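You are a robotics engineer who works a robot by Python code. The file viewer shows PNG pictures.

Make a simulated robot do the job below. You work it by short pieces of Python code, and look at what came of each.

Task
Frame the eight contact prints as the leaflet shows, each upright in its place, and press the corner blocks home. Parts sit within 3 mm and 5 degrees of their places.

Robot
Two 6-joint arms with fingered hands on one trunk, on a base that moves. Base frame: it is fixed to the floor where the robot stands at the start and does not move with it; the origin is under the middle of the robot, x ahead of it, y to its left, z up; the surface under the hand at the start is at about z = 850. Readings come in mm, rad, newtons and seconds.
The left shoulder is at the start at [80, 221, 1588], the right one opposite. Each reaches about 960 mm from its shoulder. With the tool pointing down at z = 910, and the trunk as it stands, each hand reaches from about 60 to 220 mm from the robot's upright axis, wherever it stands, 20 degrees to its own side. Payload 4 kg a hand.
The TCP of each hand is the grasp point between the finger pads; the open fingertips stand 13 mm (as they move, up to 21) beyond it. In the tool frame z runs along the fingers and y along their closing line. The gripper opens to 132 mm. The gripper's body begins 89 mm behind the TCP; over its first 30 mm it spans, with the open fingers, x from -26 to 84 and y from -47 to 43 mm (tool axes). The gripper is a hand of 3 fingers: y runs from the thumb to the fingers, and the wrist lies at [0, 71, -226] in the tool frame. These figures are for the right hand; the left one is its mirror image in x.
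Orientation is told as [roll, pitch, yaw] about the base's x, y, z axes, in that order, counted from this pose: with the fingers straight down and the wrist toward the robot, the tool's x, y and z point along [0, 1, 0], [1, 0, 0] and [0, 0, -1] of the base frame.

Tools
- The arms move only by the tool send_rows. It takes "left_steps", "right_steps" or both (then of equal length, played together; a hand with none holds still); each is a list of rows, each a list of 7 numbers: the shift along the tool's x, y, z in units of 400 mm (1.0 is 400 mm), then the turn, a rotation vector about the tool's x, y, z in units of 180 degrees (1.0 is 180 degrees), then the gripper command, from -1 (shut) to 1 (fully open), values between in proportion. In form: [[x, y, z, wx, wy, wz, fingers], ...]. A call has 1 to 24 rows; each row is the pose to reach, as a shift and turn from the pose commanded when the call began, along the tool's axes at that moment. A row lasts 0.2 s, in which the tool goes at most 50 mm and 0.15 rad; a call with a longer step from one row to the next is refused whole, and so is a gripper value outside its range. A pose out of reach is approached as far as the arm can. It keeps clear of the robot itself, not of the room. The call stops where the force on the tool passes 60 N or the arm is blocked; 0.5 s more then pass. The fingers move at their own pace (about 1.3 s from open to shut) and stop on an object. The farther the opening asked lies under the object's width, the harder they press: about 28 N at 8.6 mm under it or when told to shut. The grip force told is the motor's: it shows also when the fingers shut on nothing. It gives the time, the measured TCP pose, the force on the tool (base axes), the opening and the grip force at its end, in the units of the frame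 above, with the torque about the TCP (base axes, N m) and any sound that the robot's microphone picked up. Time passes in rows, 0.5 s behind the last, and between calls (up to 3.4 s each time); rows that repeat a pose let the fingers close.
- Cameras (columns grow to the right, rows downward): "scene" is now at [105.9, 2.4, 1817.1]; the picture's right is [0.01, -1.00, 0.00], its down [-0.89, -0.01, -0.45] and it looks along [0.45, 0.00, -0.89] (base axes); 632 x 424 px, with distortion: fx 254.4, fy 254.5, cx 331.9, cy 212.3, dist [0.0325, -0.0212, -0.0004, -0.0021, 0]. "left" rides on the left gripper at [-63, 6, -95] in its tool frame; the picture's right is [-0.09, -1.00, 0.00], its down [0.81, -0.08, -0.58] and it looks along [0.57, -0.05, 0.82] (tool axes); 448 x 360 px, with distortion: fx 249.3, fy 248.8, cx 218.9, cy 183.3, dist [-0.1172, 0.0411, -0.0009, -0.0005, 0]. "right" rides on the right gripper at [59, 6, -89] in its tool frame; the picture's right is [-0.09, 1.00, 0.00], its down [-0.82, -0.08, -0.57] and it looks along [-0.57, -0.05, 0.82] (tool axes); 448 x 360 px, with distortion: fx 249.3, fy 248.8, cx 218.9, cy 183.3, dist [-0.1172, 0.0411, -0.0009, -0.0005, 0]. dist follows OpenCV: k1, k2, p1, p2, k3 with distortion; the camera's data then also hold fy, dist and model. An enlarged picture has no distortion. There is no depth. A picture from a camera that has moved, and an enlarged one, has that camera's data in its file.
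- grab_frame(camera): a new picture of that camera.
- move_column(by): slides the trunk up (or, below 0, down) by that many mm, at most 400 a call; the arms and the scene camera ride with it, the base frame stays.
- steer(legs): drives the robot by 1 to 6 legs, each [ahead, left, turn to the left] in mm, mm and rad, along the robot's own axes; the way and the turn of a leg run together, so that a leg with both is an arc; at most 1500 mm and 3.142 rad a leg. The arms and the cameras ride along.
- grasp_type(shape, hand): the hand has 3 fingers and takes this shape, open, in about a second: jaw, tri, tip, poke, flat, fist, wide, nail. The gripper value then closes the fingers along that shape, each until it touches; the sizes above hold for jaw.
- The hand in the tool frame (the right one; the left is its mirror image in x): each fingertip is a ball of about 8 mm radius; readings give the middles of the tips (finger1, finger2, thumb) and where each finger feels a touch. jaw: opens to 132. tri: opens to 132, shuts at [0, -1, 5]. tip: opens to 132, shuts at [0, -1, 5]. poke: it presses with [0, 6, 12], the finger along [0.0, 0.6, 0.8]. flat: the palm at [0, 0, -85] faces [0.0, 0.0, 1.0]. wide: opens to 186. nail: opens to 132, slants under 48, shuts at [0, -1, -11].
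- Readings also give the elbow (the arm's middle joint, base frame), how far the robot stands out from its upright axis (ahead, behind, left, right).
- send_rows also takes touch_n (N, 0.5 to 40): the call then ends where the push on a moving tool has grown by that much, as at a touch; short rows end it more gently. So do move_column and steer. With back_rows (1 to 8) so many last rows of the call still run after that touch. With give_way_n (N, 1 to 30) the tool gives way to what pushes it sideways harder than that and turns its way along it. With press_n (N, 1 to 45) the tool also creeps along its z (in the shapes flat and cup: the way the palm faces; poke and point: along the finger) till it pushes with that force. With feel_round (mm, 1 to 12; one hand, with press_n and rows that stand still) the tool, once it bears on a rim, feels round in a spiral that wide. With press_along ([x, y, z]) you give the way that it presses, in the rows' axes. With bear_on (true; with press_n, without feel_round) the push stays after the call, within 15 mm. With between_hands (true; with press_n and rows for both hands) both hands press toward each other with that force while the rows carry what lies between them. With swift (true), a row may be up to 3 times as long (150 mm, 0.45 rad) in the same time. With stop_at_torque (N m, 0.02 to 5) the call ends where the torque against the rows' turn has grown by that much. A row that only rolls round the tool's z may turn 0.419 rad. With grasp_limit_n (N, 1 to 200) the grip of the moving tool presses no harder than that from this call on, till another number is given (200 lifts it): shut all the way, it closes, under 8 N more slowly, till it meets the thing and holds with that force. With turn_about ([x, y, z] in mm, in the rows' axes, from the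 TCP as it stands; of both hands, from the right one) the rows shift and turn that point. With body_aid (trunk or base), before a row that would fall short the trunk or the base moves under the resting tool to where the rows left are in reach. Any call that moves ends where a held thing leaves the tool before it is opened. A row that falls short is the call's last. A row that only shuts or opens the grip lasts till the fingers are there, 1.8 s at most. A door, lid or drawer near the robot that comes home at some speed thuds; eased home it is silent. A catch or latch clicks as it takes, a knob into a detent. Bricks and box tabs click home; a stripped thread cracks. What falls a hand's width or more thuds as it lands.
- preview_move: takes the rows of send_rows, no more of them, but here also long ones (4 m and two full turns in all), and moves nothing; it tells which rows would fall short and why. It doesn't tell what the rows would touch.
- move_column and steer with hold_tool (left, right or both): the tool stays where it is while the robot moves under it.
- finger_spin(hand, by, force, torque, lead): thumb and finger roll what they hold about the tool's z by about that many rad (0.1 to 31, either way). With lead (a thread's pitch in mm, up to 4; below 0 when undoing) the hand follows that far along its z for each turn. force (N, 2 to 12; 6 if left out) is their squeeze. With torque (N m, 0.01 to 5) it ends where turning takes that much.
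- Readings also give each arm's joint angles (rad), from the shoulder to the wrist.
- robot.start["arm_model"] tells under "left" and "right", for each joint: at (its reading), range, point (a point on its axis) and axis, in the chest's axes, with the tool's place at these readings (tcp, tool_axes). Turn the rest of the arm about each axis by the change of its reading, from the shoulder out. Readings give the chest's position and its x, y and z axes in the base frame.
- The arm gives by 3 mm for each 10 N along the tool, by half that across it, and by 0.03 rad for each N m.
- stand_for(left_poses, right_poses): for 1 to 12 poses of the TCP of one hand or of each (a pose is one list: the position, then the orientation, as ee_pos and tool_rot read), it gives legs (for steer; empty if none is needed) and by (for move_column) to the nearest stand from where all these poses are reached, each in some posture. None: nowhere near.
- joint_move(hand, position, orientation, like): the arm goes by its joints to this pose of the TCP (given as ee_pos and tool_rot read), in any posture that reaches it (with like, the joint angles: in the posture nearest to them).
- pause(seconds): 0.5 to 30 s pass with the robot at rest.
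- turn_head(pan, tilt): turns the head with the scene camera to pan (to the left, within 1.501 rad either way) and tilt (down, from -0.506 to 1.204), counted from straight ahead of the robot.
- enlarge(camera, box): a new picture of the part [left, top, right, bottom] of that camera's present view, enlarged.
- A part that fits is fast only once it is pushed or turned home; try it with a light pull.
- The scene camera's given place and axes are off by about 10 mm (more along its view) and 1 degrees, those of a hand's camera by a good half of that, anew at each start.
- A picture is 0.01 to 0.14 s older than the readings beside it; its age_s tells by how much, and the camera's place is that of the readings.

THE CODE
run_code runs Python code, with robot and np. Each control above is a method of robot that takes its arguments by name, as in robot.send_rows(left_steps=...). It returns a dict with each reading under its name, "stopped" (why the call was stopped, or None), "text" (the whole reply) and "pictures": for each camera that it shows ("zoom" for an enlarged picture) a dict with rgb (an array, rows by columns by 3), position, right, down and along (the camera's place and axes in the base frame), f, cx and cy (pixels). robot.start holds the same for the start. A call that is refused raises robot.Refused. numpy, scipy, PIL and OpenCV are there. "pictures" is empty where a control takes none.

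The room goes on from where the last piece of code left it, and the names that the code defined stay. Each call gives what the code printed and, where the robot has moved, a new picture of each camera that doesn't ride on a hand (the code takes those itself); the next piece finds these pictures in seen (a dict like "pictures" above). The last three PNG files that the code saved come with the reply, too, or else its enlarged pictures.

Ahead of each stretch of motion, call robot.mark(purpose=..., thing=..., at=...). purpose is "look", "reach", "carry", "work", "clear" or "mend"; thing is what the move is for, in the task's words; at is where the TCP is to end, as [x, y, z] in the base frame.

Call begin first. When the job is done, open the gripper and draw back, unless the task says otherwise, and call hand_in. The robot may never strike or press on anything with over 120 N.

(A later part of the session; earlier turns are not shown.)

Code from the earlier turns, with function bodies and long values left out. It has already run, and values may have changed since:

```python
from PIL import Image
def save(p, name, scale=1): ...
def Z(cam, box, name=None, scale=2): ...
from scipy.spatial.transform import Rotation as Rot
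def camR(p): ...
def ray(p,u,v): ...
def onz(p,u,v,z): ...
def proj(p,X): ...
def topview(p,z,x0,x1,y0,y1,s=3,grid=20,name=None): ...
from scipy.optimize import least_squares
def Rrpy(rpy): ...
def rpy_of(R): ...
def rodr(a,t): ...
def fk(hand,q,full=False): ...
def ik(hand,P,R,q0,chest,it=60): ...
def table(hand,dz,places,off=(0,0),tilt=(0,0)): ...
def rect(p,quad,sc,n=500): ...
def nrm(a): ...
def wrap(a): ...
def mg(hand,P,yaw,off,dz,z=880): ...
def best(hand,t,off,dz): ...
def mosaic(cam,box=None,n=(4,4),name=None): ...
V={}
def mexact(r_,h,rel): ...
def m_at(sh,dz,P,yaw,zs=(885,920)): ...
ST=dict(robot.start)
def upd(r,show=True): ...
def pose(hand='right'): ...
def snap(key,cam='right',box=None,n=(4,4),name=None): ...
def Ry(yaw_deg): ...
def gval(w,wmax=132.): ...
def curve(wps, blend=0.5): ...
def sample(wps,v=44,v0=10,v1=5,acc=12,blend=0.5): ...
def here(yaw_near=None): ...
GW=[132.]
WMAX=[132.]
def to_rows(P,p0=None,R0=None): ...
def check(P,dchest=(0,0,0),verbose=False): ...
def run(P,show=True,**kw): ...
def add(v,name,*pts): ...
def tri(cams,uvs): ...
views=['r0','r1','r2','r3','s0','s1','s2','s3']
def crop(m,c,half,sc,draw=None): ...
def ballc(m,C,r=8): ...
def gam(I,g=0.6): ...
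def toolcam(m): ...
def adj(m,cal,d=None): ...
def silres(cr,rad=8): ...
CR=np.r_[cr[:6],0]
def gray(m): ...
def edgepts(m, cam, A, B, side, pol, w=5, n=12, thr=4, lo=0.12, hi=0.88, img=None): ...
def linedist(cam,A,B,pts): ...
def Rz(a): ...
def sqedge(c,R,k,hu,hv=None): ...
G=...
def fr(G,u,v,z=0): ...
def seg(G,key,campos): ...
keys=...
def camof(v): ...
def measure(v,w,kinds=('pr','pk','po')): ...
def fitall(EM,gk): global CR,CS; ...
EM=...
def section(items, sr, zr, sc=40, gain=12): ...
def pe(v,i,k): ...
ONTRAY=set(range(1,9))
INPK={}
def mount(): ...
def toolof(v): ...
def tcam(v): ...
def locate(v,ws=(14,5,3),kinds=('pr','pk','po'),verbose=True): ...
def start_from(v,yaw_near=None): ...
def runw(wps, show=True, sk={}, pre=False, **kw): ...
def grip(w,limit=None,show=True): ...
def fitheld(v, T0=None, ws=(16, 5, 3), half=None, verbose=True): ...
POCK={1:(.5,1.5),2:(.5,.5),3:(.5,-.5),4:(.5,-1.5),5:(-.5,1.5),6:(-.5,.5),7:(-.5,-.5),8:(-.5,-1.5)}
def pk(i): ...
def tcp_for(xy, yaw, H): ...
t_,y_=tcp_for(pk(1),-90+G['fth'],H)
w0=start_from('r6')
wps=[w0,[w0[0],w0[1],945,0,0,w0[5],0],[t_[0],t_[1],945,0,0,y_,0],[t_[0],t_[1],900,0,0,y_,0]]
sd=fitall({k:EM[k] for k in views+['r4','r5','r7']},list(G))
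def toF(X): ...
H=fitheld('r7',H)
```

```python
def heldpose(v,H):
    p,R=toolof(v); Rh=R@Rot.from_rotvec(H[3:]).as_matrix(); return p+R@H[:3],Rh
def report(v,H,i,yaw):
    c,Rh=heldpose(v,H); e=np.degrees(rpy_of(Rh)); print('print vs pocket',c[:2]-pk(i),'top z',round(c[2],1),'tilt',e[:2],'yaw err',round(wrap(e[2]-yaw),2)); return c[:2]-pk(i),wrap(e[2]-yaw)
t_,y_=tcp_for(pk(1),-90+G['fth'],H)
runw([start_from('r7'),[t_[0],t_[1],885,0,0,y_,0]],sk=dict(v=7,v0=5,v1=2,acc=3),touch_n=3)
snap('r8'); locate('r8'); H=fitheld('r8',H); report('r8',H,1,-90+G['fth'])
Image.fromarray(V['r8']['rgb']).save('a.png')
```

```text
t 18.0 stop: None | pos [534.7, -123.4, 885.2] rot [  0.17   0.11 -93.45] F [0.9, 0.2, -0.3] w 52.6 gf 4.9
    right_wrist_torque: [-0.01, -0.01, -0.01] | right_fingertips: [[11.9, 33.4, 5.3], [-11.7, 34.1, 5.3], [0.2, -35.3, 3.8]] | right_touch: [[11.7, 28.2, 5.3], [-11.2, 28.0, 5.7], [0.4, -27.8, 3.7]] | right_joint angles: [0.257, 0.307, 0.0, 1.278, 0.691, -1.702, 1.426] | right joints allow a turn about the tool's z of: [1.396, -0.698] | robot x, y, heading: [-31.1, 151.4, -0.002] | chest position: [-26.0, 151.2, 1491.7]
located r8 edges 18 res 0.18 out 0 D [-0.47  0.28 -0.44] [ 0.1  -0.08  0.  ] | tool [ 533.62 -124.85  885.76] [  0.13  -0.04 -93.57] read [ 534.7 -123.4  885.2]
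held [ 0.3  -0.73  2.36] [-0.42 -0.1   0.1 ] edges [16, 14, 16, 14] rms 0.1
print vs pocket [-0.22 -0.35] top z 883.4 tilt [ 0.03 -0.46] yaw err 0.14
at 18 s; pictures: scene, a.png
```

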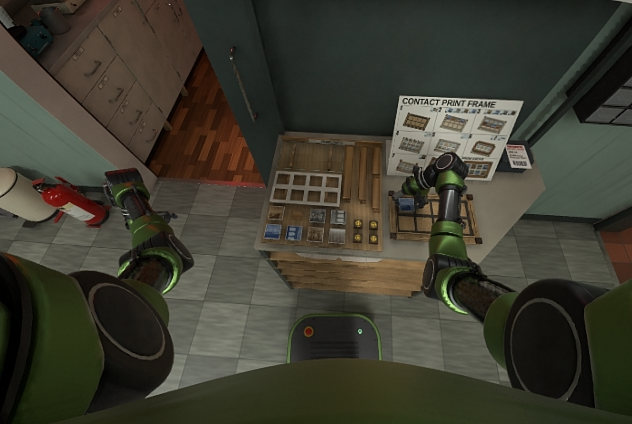

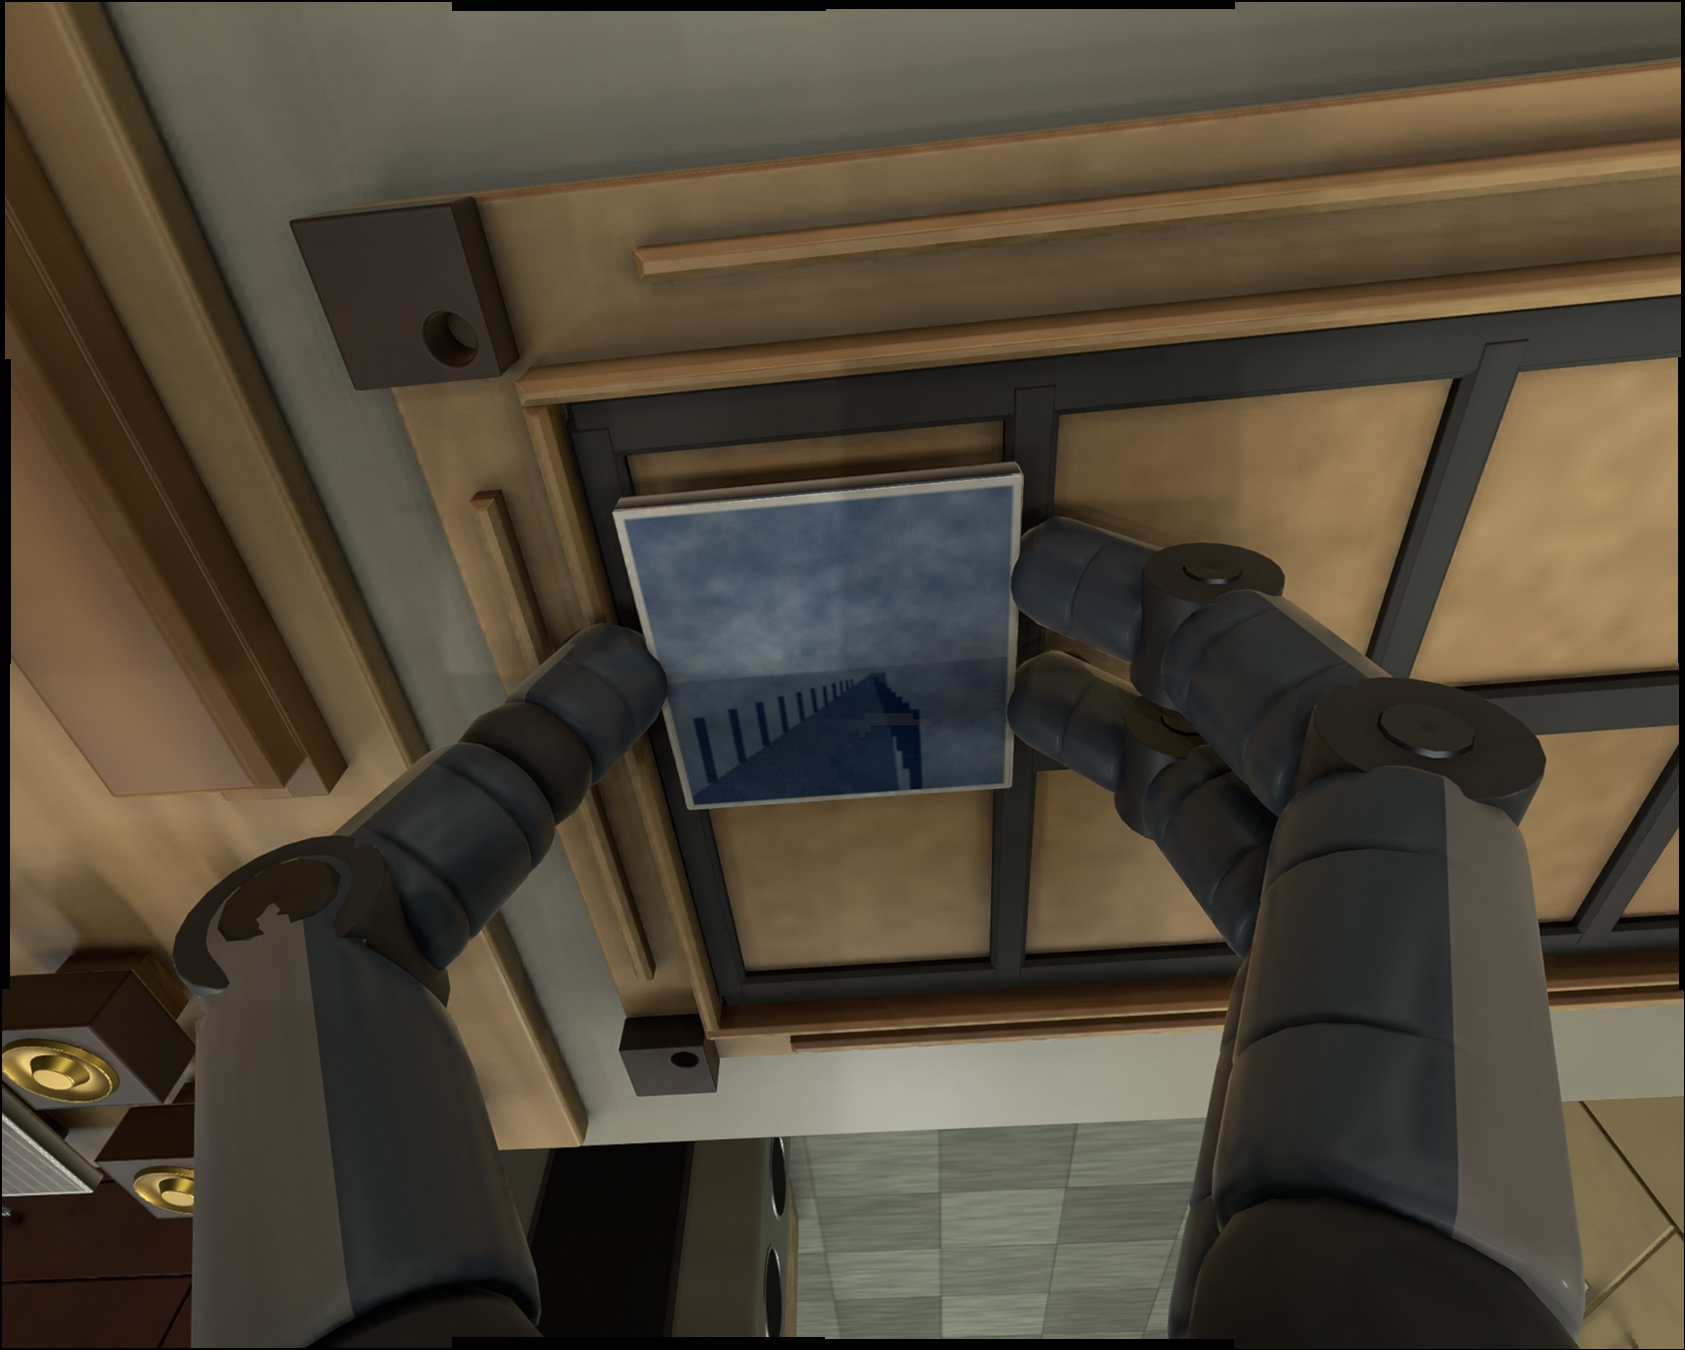

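```python
robot.mark(purpose="clear",thing="blue pier print",at=[533.6,-124.8,885.8])
grip(61)
snap('r9'); INPK[POCK[1]]=1; locate('r9')
def fitlaid(v,i,ws=(16,5,3)):
    cam=camof(v); x=np.r_[pk(i),G['zf']+5,0,0,np.radians(G['fth'])]; x0=x.copy()
    for w in ws:
        def S(x,k): return sqedge(x[:3],Rot.from_rotvec(x[3:]).as_matrix(),k,G['pin'])
        em=[(k,edgepts(V[v],cam,*S(x,k),1,w=w,thr=3,n=16)) for k in range(4)]; em=[e for e in em if len(e[1])]
        if not em: print('no edges'); return
        def res(y): return np.r_[np.concatenate([linedist(cam,*S(y,k)[:2],p) for k,p in em])/0.5,y[3:5]/0.1,(y[2]-x0[2])/5]
        s=least_squares(res,x,x_scale='jac'); x=s.x
    print('print',i,'in pocket: off',toF(x[:3])[:2]-toF(x0[:3])[:2],'top above floor',round(x[2]-G['zf'],2),'tilt',np.degrees(x[3:5]),'yaw',round(np.degrees(x[5])-G['fth'],2),'edges',[len(p) for k,p in em],'rms',round(0.5*np.sqrt(np.mean(s.fun[:-3]**2)),2)); return x
LAID={1:fitlaid('r9',1)}
Image.fromarray(V['r9']['rgb']).save('a.png')
```

```text
t 18.9 stop: None | pos [533.1, -124.3, 884.3] rot [  0.17   0.11 -93.45] F [0.2, 0.5, 0.1] w 60.0 gf 0.0
    right_mean force: [-0.1, -0.18, 0.31] | right_wrist_torque: [0.0, 0.01, -0.05] | right_fingertips: [[11.9, 38.3, 4.4], [-12.1, 37.9, 4.4], [0.4, -39.1, 4.3]] | right_joint angles: [0.258, 0.307, 0.0, 1.274, 0.691, -1.7, 1.422] | right joints allow a turn about the tool's z of: [1.396, -0.698] | robot x, y, heading: [-31.1, 151.4, -0.002] | chest position: [-25.9, 151.2, 1491.7]
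located r9 edges 17 res 0.15 out 0 D [ 0.39 -0.1  -0.64] [ 0.07 -0.04  0.05] | tool [ 533.72 -125.22  885.04] [  0.16  -0.02 -93.58] read [ 533.1 -124.3  884.3]
print 1 in pocket: off [-0.27  0.45] top above floor 5.23 tilt [-0.13 -0.12] yaw -0.74 edges [16, 16, 16, 16] rms 0.06
at 19 s; pictures: scene, a.png
```

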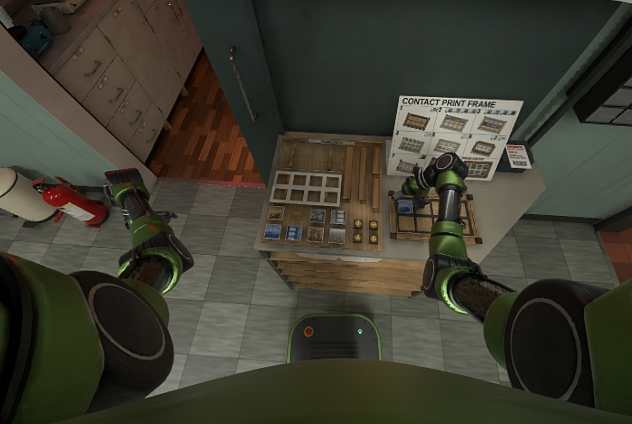

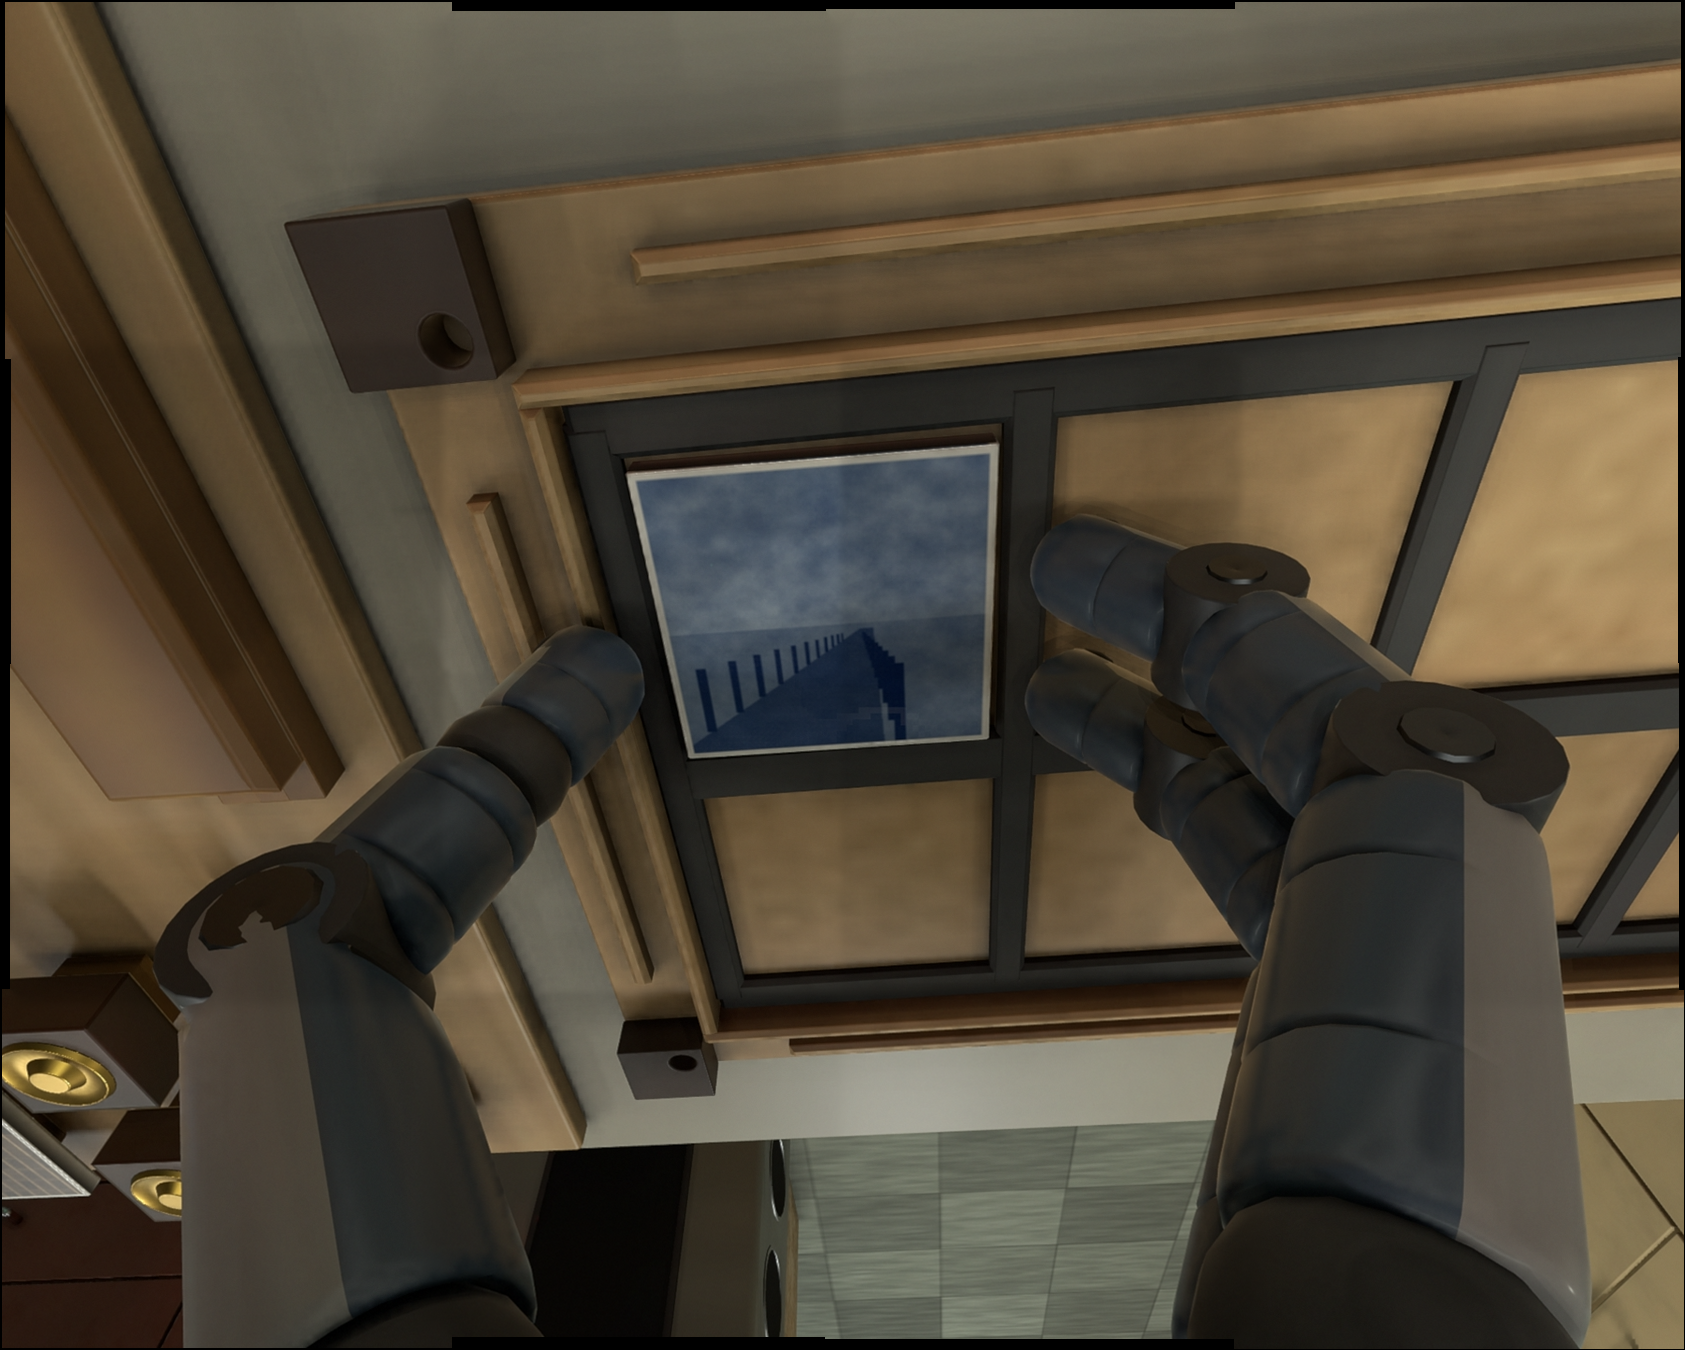

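```python
_seg0=seg
def seg(G,key,campos):
    if key[0]=='ld':
        x=LAID[key[1]]; A,B,n=sqedge(x[:3],Rot.from_rotvec(x[3:]).as_matrix(),key[2],G['pin']); return A,B,n,1
    return _seg0(G,key,campos)
def addlaid(i,x):
    LAID[i]=x
    for k in range(4):
        if ('ld',i,k) not in keys: keys.append(('ld',i,k))
addlaid(1,LAID[1]); KINDS=['pr','pk','po','ld']
NV=[10]; CUR=['r9']
def look(ws=(22,6,3),name=None):
    v='r%d'%NV[0]; NV[0]+=1; snap(v); locate(v,ws=ws,kinds=KINDS); CUR[0]=v
    return v
def show(v=None,name='a.png',sc=0.7):
    m=V[v or CUR[0]]; I=Image.fromarray(m['rgb']); I.resize((int(I.width*sc),int(I.height*sc)),Image.LANCZOS).save(name)
NAMES={1:'blue pier print',2:'sepia trees print',3:'grey arches print',4:'blue hills print',5:'facade print',6:'grey trees print',7:'blue arches print',8:'sepia pier print'}
TA=-4.85; YAW=[-93.6]
SK=dict(v0=7,v1=4,acc=10)
def cur():
    w=start_from(CUR[0],YAW[0]); return w
def move(wps,sk=SK,**kw):
    P=runw(wps,pre=True,sk=sk); c=check(P); assert c.min()>0.0,'near a limit'
    r=runw(wps,sk=sk,**kw); YAW[0]=wps[-1][5]; return r
def approach(i,yaw,mids=None,zc=935):
    y=yaw+TA; t=np.array([G['x%d'%i],G['y%d'%i]])-(Ry(y)@[0,-0.8,0])[:2]; w0=cur()
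    robot.mark(purpose="reach",thing=NAMES[i],at=[float(t[0]),float(t[1]),876.4])
    wps=[w0,[w0[0],w0[1],zc,0,0,w0[5],61]]+(mids or [])+[[t[0],t[1],zc,0,0,y,61],[t[0],t[1],896,0,0,y,61]]
    move(wps); look(); return t,y
def pick(i,t,y):
    global H
    r=runw([cur(),[t[0],t[1],876.8,0,0,y,61]],sk=dict(v=10,v0=6,v1=3,acc=4),touch_n=4,show=False); assert not r['stopped']
    v=look(); p,R=toolof(v); assert np.abs(p-[t[0],t[1],876.8]).max()<1.6,'off'
    grip(0,5); ONTRAY.discard(i); look(); H=fitheld(CUR[0])
    assert 50<ST['right_gripper_width']<56 and np.abs(np.degrees(H[3:])).max()<3
def carry(i,yaw,zrel,mids=None,zc=945):
    global H
    t,y=tcp_for(pk(i),yaw+G['fth'],H); w0=cur()
    robot.mark(purpose="carry",thing=NAMES[i],at=[float(t[0]),float(t[1]),float(zrel)])
    move([w0,[w0[0],w0[1],zc,0,0,w0[5],0]]+(mids or [])+[[t[0],t[1],zc,0,0,y,0],[t[0],t[1],zrel+15,0,0,y,0]])
    look(); H=fitheld(CUR[0],H)
def lower(i,yaw,zrel):
    global H
    t,y=tcp_for(pk(i),yaw+G['fth'],H)
    r=runw([cur(),[t[0],t[1],zrel,0,0,y,0]],sk=dict(v=7,v0=5,v1=2,acc=3),touch_n=3,show=False)
    look(); H=fitheld(CUR[0],H); e,a=report(CUR[0],H,i,yaw+G['fth']); return np.abs(e).max()<0.9 and abs(a)<1
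def release(i):
    p=toolof(CUR[0])[0]; robot.mark(purpose="clear",thing=NAMES[i],at=[float(a) for a in p])
    grip(61); INPK[POCK[i]]=i; look(); x=fitlaid(CUR[0],i); addlaid(i,x); show()
t,y=approach(2,-90); pick(2,t,y); carry(2,-90,882)
if lower(2,-90,882): release(2)
else: show()
```

```text
15 [0.3  0.26 0.21 0.23 0.27 0.31 0.36 0.42 0.47 0.53 0.59 0.64 0.69 0.73 0.74]
every row is in reach
t 22.4 stop: None | pos [418.3, 220.6, 896.5] rot [ -0.34  -0.11 -95.05] F [-0.3, 0.1, 0.0] w 60.3 gf 0.0
    right_wrist_torque: [0.02, 0.01, 0.0] | right_fingertips: [[11.9, 38.3, 4.4], [-12.1, 37.9, 4.4], [0.4, -39.1, 4.3]] | right_joint angles: [-0.543, 0.106, 0.0, 1.573, 0.574, -1.272, 2.149] | right joints allow a turn about the tool's z of: [0.698, -1.222] | robot x, y, heading: [-31.1, 151.4, -0.002] | chest position: [-26.0, 152.8, 1491.7]
located r10 edges 18 res 0.29 out 0 D [-0.69  0.63 -0.6 ] [ 0.07 -0.04 -0.06] | tool [418.42 218.82 895.75] [ -0.4   -0.1  -95.18] read [418.3 220.6 896.5]
located r11 edges 16 res 0.35 out 0 D [-0.86  0.87 -0.28] [-0.01  0.    0.01] | tool [418.39 217.3  877.03] [  0.14  -0.06 -94.69] read [419.  217.  876.8]
t 24.9 stop: None | pos [418.9, 217.0, 876.6] rot [  0.17  -0.06 -94.6 ] F [-0.4, -0.4, -0.6] w 52.7 gf 5.3
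    right_mean force: [-0.08, -0.17, 0.1] | right_wrist_torque: [0.01, -0.01, -0.01] | right_fingertips: [[12.5, 33.2, 5.5], [-12.0, 33.4, 4.8], [-0.4, -35.2, 4.6]] | right_touch: [[12.5, 27.9, 4.5], [-10.5, 27.9, 4.9], [-0.1, -28.2, 5.6]] | right_joint angles: [-0.543, 0.103, 0.0, 1.522, 0.585, -1.227, 2.103] | right joints allow a turn about the tool's z of: [0.698, -1.396] | robot x, y, heading: [-31.1, 151.4, -0.002] | chest position: [-26.0, 152.7, 1491.7]
located r12 edges 12 res 0.36 out 0 D [-0.92  0.79 -0.31] [-0.    0.    0.01] | tool [418.33 217.25 876.9 ] [  0.13  -0.05 -94.7 ] read [418.9 217.  876.6]
held [ 0.06 -0.89  3.54] [0.2  0.34 0.11] edges [16, 11, 16, 14] rms 0.17
17 [0.76 0.73 0.66 0.58 0.52 0.46 0.4  0.34 0.29 0.24 0.19 0.16 0.13 0.14 0.18 0.22 0.22]
every row is in reach
t 29.4 stop: None | pos [530.5, -188.6, 896.8] rot [  0.17   0.   -93.68] F [-0.5, 0.5, 0.2] w 52.7 gf 4.6
    right_wrist_torque: [0.03, -0.03, 0.0] | right_fingertips: [[12.5, 33.2, 5.5], [-12.0, 33.4, 4.8], [-0.4, -35.2, 4.6]] | right_touch: [[12.1, 27.5, 4.3], [-11.4, 27.9, 4.8], [-0.4, -28.7, 4.5]] | right_joint angles: [0.382, 0.356, 0.0, 1.237, 0.677, -1.787, 1.333] | right joints allow a turn about the tool's z of: [1.571, -0.349] | robot x, y, heading: [-31.1, 151.4, -0.002] | chest position: [-24.3, 150.6, 1492.1]
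located r13 edges 21 res 0.17 out 0 D [0.14 0.9  0.37] [ 0.1  -0.04 -0.02] | tool [ 530.64 -190.27  897.02] [  0.19  -0.01 -93.7 ] read [ 530.5 -188.6  896.8]
held [ 0.28 -1.11  3.61] [-0.41  0.02  0.17] edges [16, 13, 16, 13] rms 0.09
located r14 edges 17 res 0.22 out 0 D [-0.77  0.69  1.01] [ 0.   -0.18 -0.04] | tool [ 530.11 -190.97  882.37] [  0.14   0.01 -93.69] read [ 529.7 -190.5  881.9]
held [ 0.28 -1.11  3.61] [-0.43  0.02  0.17] edges [16, 13, 16, 13] rms 0.09
print vs pocket [ 0.68 -0.18] top z 878.8 tilt [ 0.16 -0.42] yaw err -0.04
t 31.8 stop: None | pos [529.6, -189.7, 883.3] rot [  0.17   0.   -93.68] F [-0.4, -0.1, -0.7] w 60.0 gf 0.0
    right_mean force: [0.0, 0.11, 0.24] | right_wrist_torque: [0.04, -0.04, 0.0] | right_fingertips: [[12.3, 38.0, 4.7], [-12.2, 37.5, 4.9], [-0.3, -38.5, 3.5]] | right_joint angles: [0.384, 0.36, 0.0, 1.189, 0.672, -1.752, 1.304] | right joints allow a turn about the tool's z of: [1.571, -0.524] | robot x, y, heading: [-31.1, 151.4, -0.002] | chest position: [-24.4, 150.6, 1492.1]
located r15 edges 17 res 0.27 out 0 D [-0.37 -0.93  0.54] [ 0.08 -0.08  0.05] | tool [ 529.83 -190.35  882.09] [  0.19  -0.01 -93.67] read [ 529.6 -189.7  883.3]
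print 2 in pocket: off [0.44 0.28] top above floor 5.34 tilt [-0.11 -0.13] yaw -0.07 edges [16, 16, 16, 16] rms 0.06
at 32 s; pictures: scene, a.png
```

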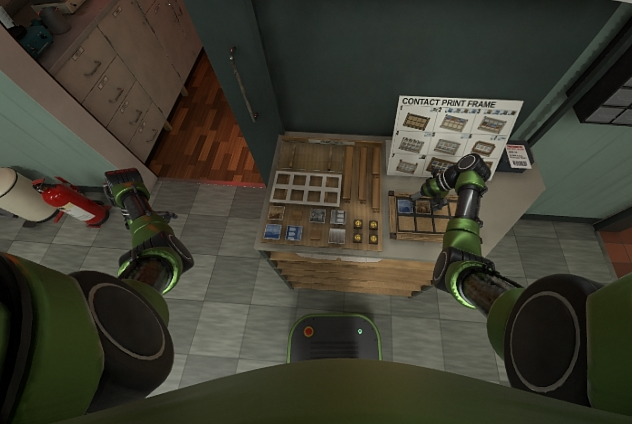

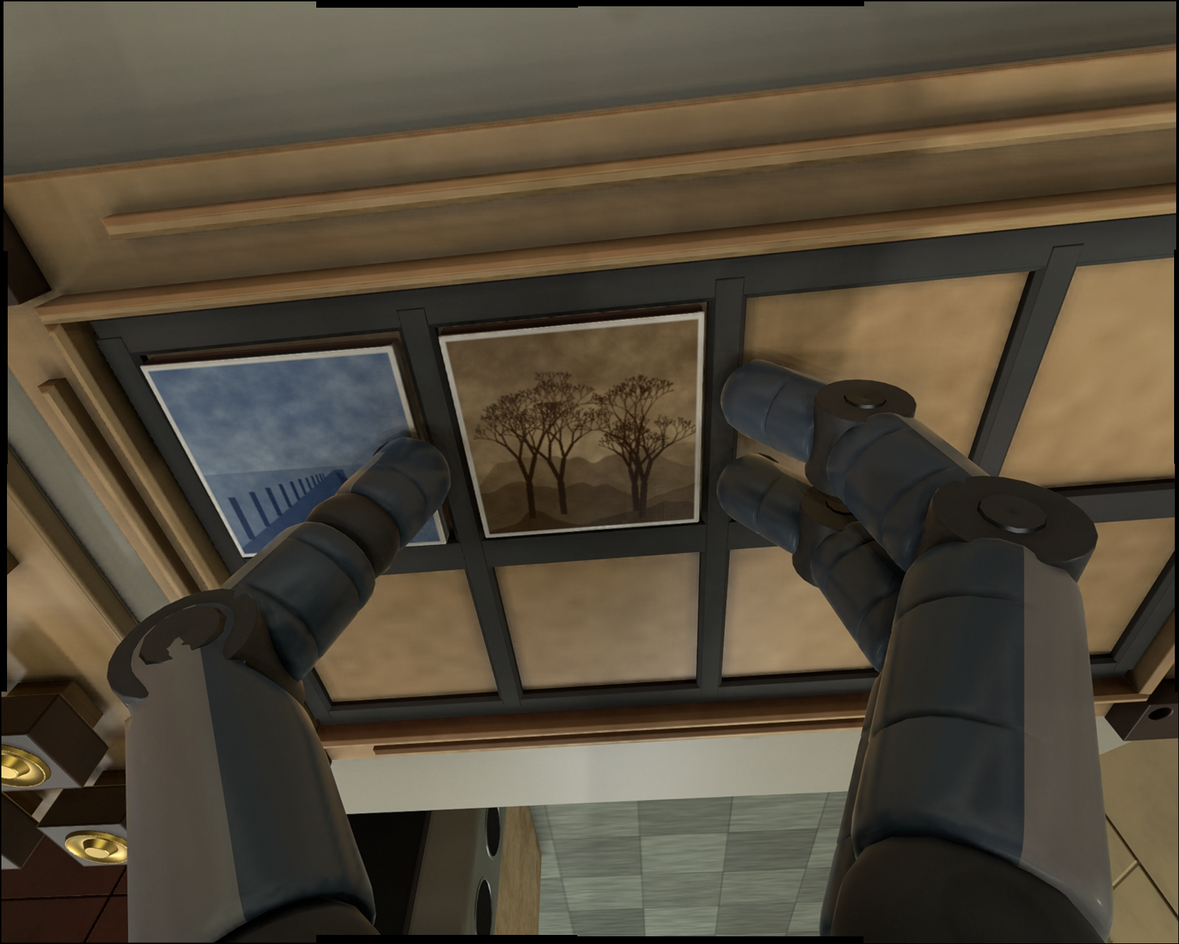

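```python
t,y=approach(3,-90); pick(3,t,y); carry(3,-180,885)
if lower(3,-180,885): release(3)
else: show()
```

```text
14 [0.24 0.21 0.15 0.16 0.2  0.25 0.3  0.35 0.41 0.47 0.52 0.58 0.61 0.62]
every row is in reach
t 35.0 stop: None | pos [485.9, 134.6, 897.9] rot [ -0.63   0.11 -94.71] F [-0.1, 0.8, 0.0] w 59.9 gf 0.0
    right_wrist_torque: [-0.02, 0.0, 0.02] | right_fingertips: [[12.3, 38.0, 4.7], [-12.2, 37.5, 4.9], [-0.3, -38.5, 3.5]] | right_joint angles: [-0.297, 0.183, 0.0, 1.478, 0.658, -1.407, 1.927] | right joints allow a turn about the tool's z of: [0.873, -1.047] | robot x, y, heading: [-31.1, 151.4, -0.002] | chest position: [-25.7, 152.6, 1493.1]
located r16 edges 13 res 0.29 out 0 D [-0.38  0.61 -0.51] [ 0.03  0.05 -0.08] | tool [486.15 133.52 897.41] [ -0.6    0.21 -94.71] read [485.9 134.6 897.9]
located r17 edges 13 res 0.2 out 0 D [-0.26  0.99 -0.5 ] [0.04 0.01 0.03] | tool [487.56 133.92 876.66] [  0.26  -0.28 -94.73] read [487.6 134.4 876.2]
t 37.5 stop: None | pos [487.9, 134.5, 876.2] rot [  0.29  -0.34 -94.71] F [0.2, 0.1, 0.3] w 52.1 gf 4.7
    right_mean force: [0.05, -0.18, 0.14] | right_wrist_torque: [0.02, -0.02, 0.02] | right_fingertips: [[12.3, 33.6, 5.7], [-11.8, 34.8, 4.6], [0.4, -34.8, 3.9]] | right_touch: [[11.9, 28.4, 6.0], [-10.0, 27.8, 5.3], [-0.3, -27.1, 3.3]] | right_joint angles: [-0.304, 0.183, 0.0, 1.421, 0.649, -1.347, 1.888] | right joints allow a turn about the tool's z of: [0.873, -1.222] | robot x, y, heading: [-31.1, 151.4, -0.002] | chest position: [-25.6, 152.7, 1493.1]
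located r18 edges 9 res 0.2 out 0 D [-0.15  1.04 -0.57] [ 0.02 -0.    0.03] | tool [487.86 134.   876.63] [  0.32  -0.3  -94.71] read [487.9 134.5 876.2]
held [-0.28 -0.69  3.23] [ 0.89 -0.36  0.14] edges [16, 12, 13, 13] rms 0.14
18 [0.65 0.61 0.55 0.53 0.56 0.59 0.62 0.65 0.67 0.61 0.54 0.47 0.4  0.32 0.26 0.27 0.28 0.28]
every row is in reach
t 41.5 stop: None | pos [523.8, -256.2, 897.6] rot [ -0.23  -0.06 176.13] F [-0.9, -0.4, -0.7] w 52.1 gf 4.8
    right_wrist_torque: [0.02, -0.01, -0.01] | right_fingertips: [[12.3, 33.6, 5.7], [-11.8, 34.8, 4.6], [0.4, -34.8, 3.9]] | right_touch: [[12.1, 28.1, 5.2], [-10.6, 27.8, 4.6], [0.1, -28.2, 5.2]] | right_joint angles: [0.429, 0.157, 0.0, 1.517, 0.274, -1.026, 2.719] | right joints allow a turn about the tool's z of: [0.175, -1.92] | robot x, y, heading: [-31.1, 151.4, -0.002] | chest position: [-25.3, 151.1, 1492.2]
located r19 edges 23 res 0.39 out 1 D [1.21 0.41 1.35] [ 0.03 -0.06 -0.09] | tool [ 522.92 -256.2   898.5 ] [ -0.38  -0.16 176.07] read [ 523.8 -256.2  897.6]
held [-0.22 -0.94  3.36] [ 0.48 -0.39  0.14] edges [16, 13, 15, 13] rms 0.1
located r20 edges 21 res 0.36 out 0 D [0.38 0.34 0.35] [-0.03 -0.06 -0.07] | tool [ 525.39 -255.56  884.94] [  0.08   0.33 176.07] read [ 525.5 -255.6  883.6]
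held [-0.22 -0.94  3.37] [ 0.46 -0.39  0.14] edges [16, 13, 15, 13] rms 0.1
print vs pocket [0.97 0.22] top z 881.6 tilt [-0.31  0.8 ] yaw err -0.25
at 43 s; pictures: scene, a.png
```

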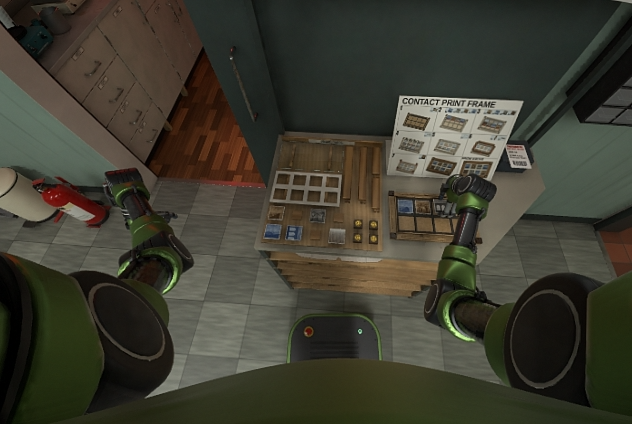

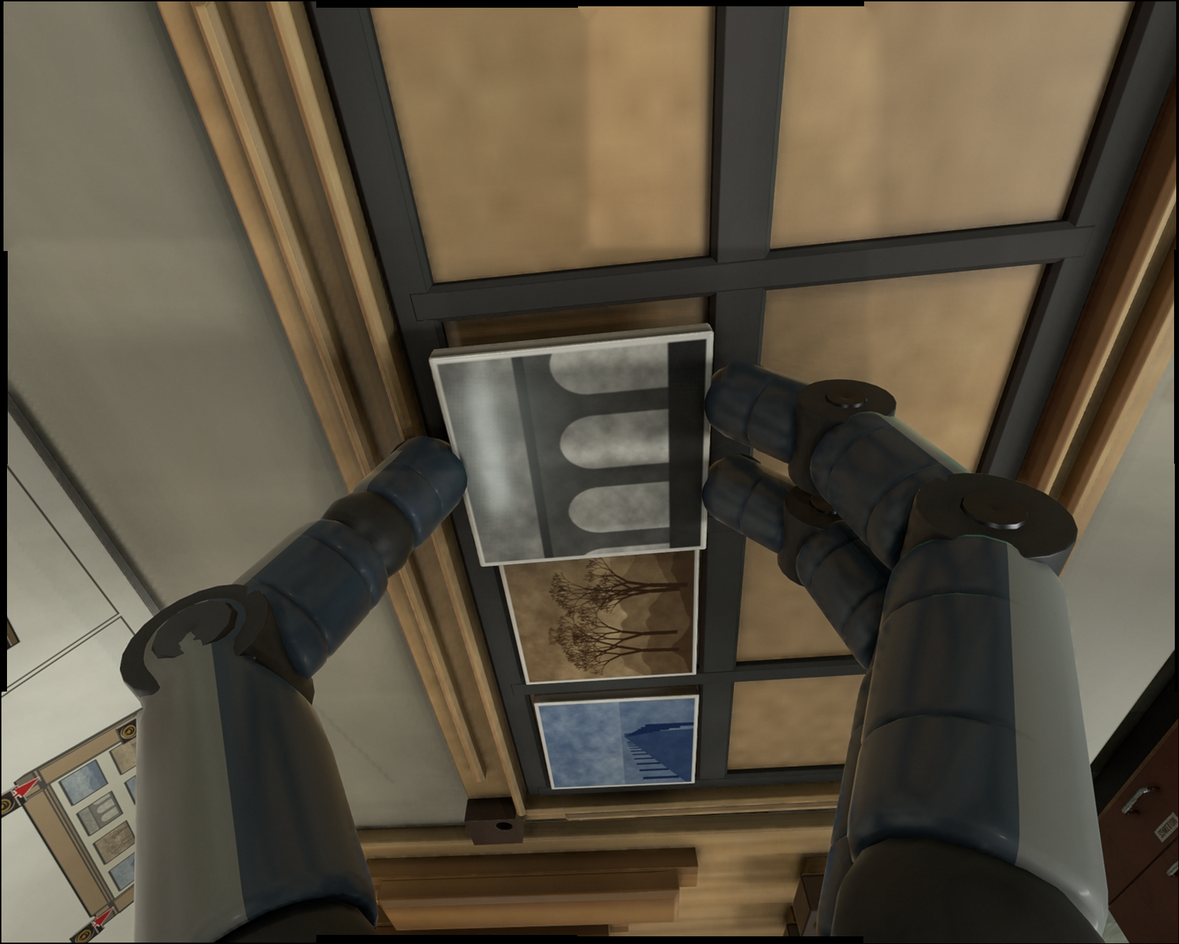

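```python
def shift(d,dyaw=0,n=1,show=False,**kw):
    w0=cur(); w1=w0.copy(); w1[:3]+=d; w1[5]+=dyaw
    P=np.array([w0+(w1-w0)*(k+1)/n for k in range(n)])
    return upd(robot.send_rows(right_steps=to_rows(P,w0[:3],Rrpy(np.radians(w0[3:6]))),**kw),show)
shift([-0.8,-0.2,0]); release(3)
```

```text
t 44.6 stop: None | pos [523.2, -255.6, 885.2] rot [  0.23   0.29 176.18] F [-0.8, 0.8, 1.3] w 59.4 gf 0.0
    right_mean force: [-0.4, 0.03, 0.49] | right_wrist_torque: [-0.02, 0.0, 0.03] | right_fingertips: [[11.6, 38.0, 5.3], [-12.5, 37.5, 5.8], [-0.2, -38.4, 3.9]] | right_touch: [-, -, [-1.0, -42.0, 14.0]] | right_joint angles: [0.424, 0.152, 0.0, 1.48, 0.274, -0.977, 2.707] | right joints allow a turn about the tool's z of: [0.175, -2.094] | robot x, y, heading: [-31.1, 151.4, -0.002] | chest position: [-25.7, 151.2, 1492.2]
located r21 edges 22 res 0.37 out 2 D [0.55 0.18 0.5 ] [-0.01 -0.06 -0.05] | tool [ 523.43 -255.44  885.19] [  0.1    0.38 176.07] read [ 523.2 -255.6  885.2]
print 3 in pocket: off [-0.98  0.25] top above floor 5.34 tilt [ 0.13 -0.11] yaw -0.11 edges [16, 15, 16, 16] rms 0.07
at 45 s; pictures: scene, a.png
```

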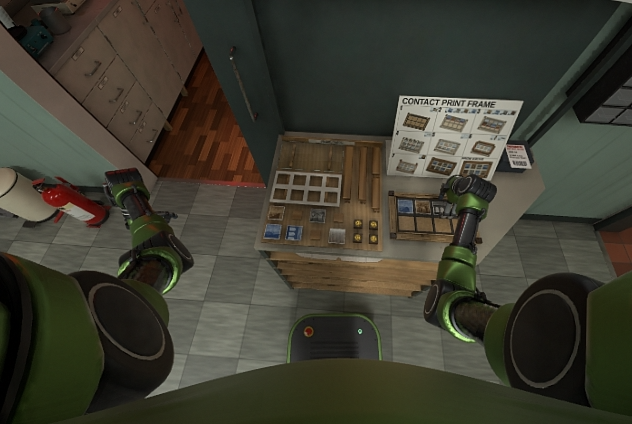

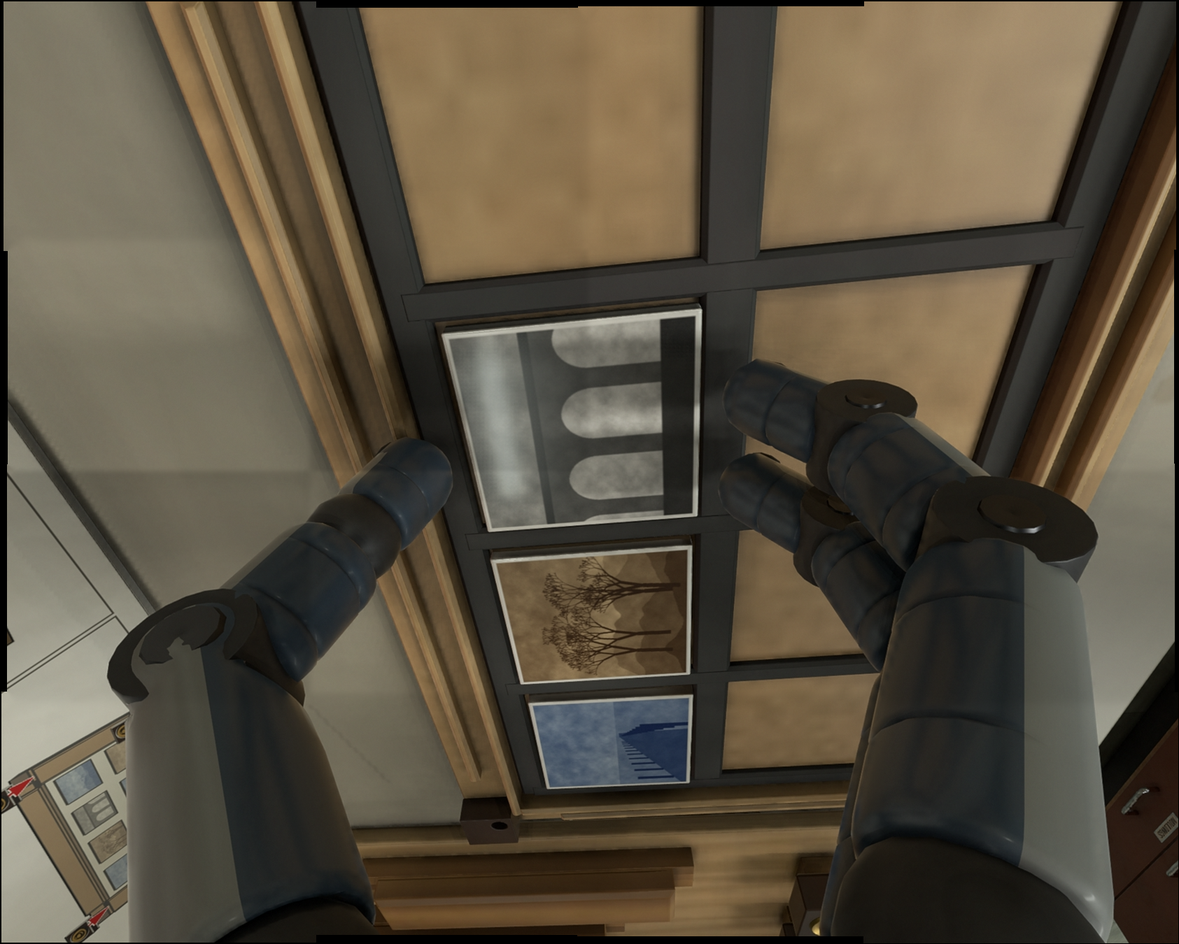

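```python
t,y=approach(4,-90); pick(4,t,y); carry(4,-90,887,zc=938)
if lower(4,-90,887): release(4)
else: show()
```

```text
21 [0.28 0.27 0.25 0.28 0.3  0.32 0.34 0.35 0.36 0.37 0.38 0.4  0.42 0.44 0.48 0.53 0.58 0.63 0.68 0.7  0.71]
every row is in reach
t 49.2 stop: None | pos [429.8, 372.3, 895.1] rot [  0.    -0.23 -94.6 ] F [0.3, -0.5, 0.1] w 61.1 gf 0.0
    right_wrist_torque: [-0.04, -0.05, -0.04] | right_fingertips: [[11.6, 38.0, 5.3], [-12.5, 37.5, 5.8], [0.2, -40.3, 4.2]] | right_joint angles: [-0.785, 0.407, 0.0, 1.157, 0.499, -1.054, 2.3] | right joints allow a turn about the tool's z of: [0.524, -1.396] | robot x, y, heading: [-31.1, 151.4, -0.002] | chest position: [-26.6, 153.7, 1492.1]
located r22 edges 10 res 0.27 out 4 D [-0.17  0.26  0.81] [ 0.02  0.02 -0.1 ] | tool [429.15 371.48 895.16] [ -0.2   -0.22 -94.73] read [429.8 372.3 895.1]
located r23 edges 9 res 0.7 out 5 D [ 0.27 -1.01 -0.36] [ 0.06  0.02 -0.15] | tool [430.95 373.15 876.52] [ -0.23  -0.16 -94.76] read [431.8 374.7 877.2]
t 51.6 stop: None | pos [431.7, 374.5, 876.9] rot [  0.    -0.17 -94.6 ] F [0.1, 0.2, -0.5] w 52.7 gf 4.5
    right_mean force: [0.26, 0.0, 0.08] | right_wrist_torque: [0.01, -0.01, -0.02] | right_fingertips: [[11.9, 34.3, 5.7], [-12.0, 33.4, 5.0], [-0.2, -34.3, 4.0]] | right_touch: [[12.2, 28.4, 5.8], [-11.0, 28.1, 5.3], [-0.3, -27.7, 4.1]] | right_joint angles: [-0.784, 0.424, 0.0, 1.075, 0.518, -0.997, 2.262] | right joints allow a turn about the tool's z of: [0.524, -1.222] | robot x, y, heading: [-31.1, 151.4, -0.002] | chest position: [-26.6, 153.8, 1492.1]
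located r24 edges 5 res 0.51 out 0 D [ 0.16 -0.96 -0.5 ] [ 0.03 -0.04 -0.12] | tool [430.77 372.9  875.99] [ -0.15  -0.19 -94.73] read [431.7 374.5 876.9]
held [ 0.72 -1.15  2.93] [-0.23  0.    0.08] edges [16, 14, 16, 13] rms 0.09
23 [0.74 0.71 0.67 0.68 0.73 0.68 0.62 0.57 0.51 0.45 0.38 0.32 0.27 0.21 0.16 0.12 0.09 0.07 0.06 0.07 0.12 0.16 0.17]
every row is in reach
t 56.7 stop: None | pos [521.5, -322.9, 898.8] rot [ -0.11   0.63 -93.56] F [-0.2, 0.3, -0.1] w 52.7 gf 5.2
    right_wrist_torque: [-0.02, 0.01, 0.0] | right_fingertips: [[11.9, 34.3, 5.7], [-12.0, 33.4, 5.0], [-0.2, -34.3, 4.0]] | right_touch: [[12.2, 28.0, 4.6], [-11.4, 28.8, 5.5], [0.4, -28.1, 5.0]] | right_joint angles: [0.609, 0.555, 0.0, 0.927, 0.614, -1.843, 1.084] | right joints allow a turn about the tool's z of: [1.745, -0.698] | robot x, y, heading: [-31.1, 151.5, -0.002] | chest position: [-27.0, 150.5, 1492.0]
located r25 edges 19 res 0.27 out 2 D [-0.06 -0.12  0.28] [ 0.11 -0.05 -0.03] | tool [ 522.29 -323.28  899.2 ] [ -0.13   0.5  -93.68] read [ 521.5 -322.9  898.8]
held [ 1.09 -1.16  3.17] [-0.58 -0.02  0.07] edges [16, 14, 16, 13] rms 0.17
located r26 edges 18 res 0.24 out 2 D [-0.21 -0.88  0.76] [-0.01 -0.1   0.04] | tool [ 520.11 -323.2   887.17] [  0.32   0.01 -93.68] read [ 520.8 -322.1  886.4]
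held [ 1.08 -1.16  3.18] [-0.58 -0.03  0.07] edges [16, 14, 14, 13] rms 0.15
print vs pocket [ 0.29 -0.57] top z 884.0 tilt [ 0.29 -0.57] yaw err 0.07
t 58.9 stop: None | pos [520.7, -321.9, 886.4] rot [  0.29  -0.06 -93.62] F [0.0, 0.2, 0.3] w 59.9 gf 0.2
    right_mean force: [-0.04, 0.23, 0.17] | right_wrist_torque: [-0.01, -0.01, -0.05] | right_fingertips: [[12.1, 38.5, 4.9], [-11.9, 37.8, 4.9], [0.4, -38.6, 4.6]] | right_joint angles: [0.611, 0.546, 0.0, 0.908, 0.606, -1.81, 1.059] | right joints allow a turn about the tool's z of: [1.745, -4.189] | robot x, y, heading: [-31.1, 151.4, -0.002] | chest position: [-27.0, 150.5, 1492.0]
located r27 edges 17 res 0.23 out 2 D [-0.22 -0.85  0.83] [-0.02 -0.1   0.04] | tool [ 520.   -323.06  887.14] [  0.32   0.01 -93.68] read [ 520.7 -321.9  886.4]
print 4 in pocket: off [ 0.1  -0.37] top above floor 5.25 tilt [-0.04 -0.06] yaw -0.16 edges [16, 16, 16, 16] rms 0.08
at 59 s; pictures: scene, a.png
```

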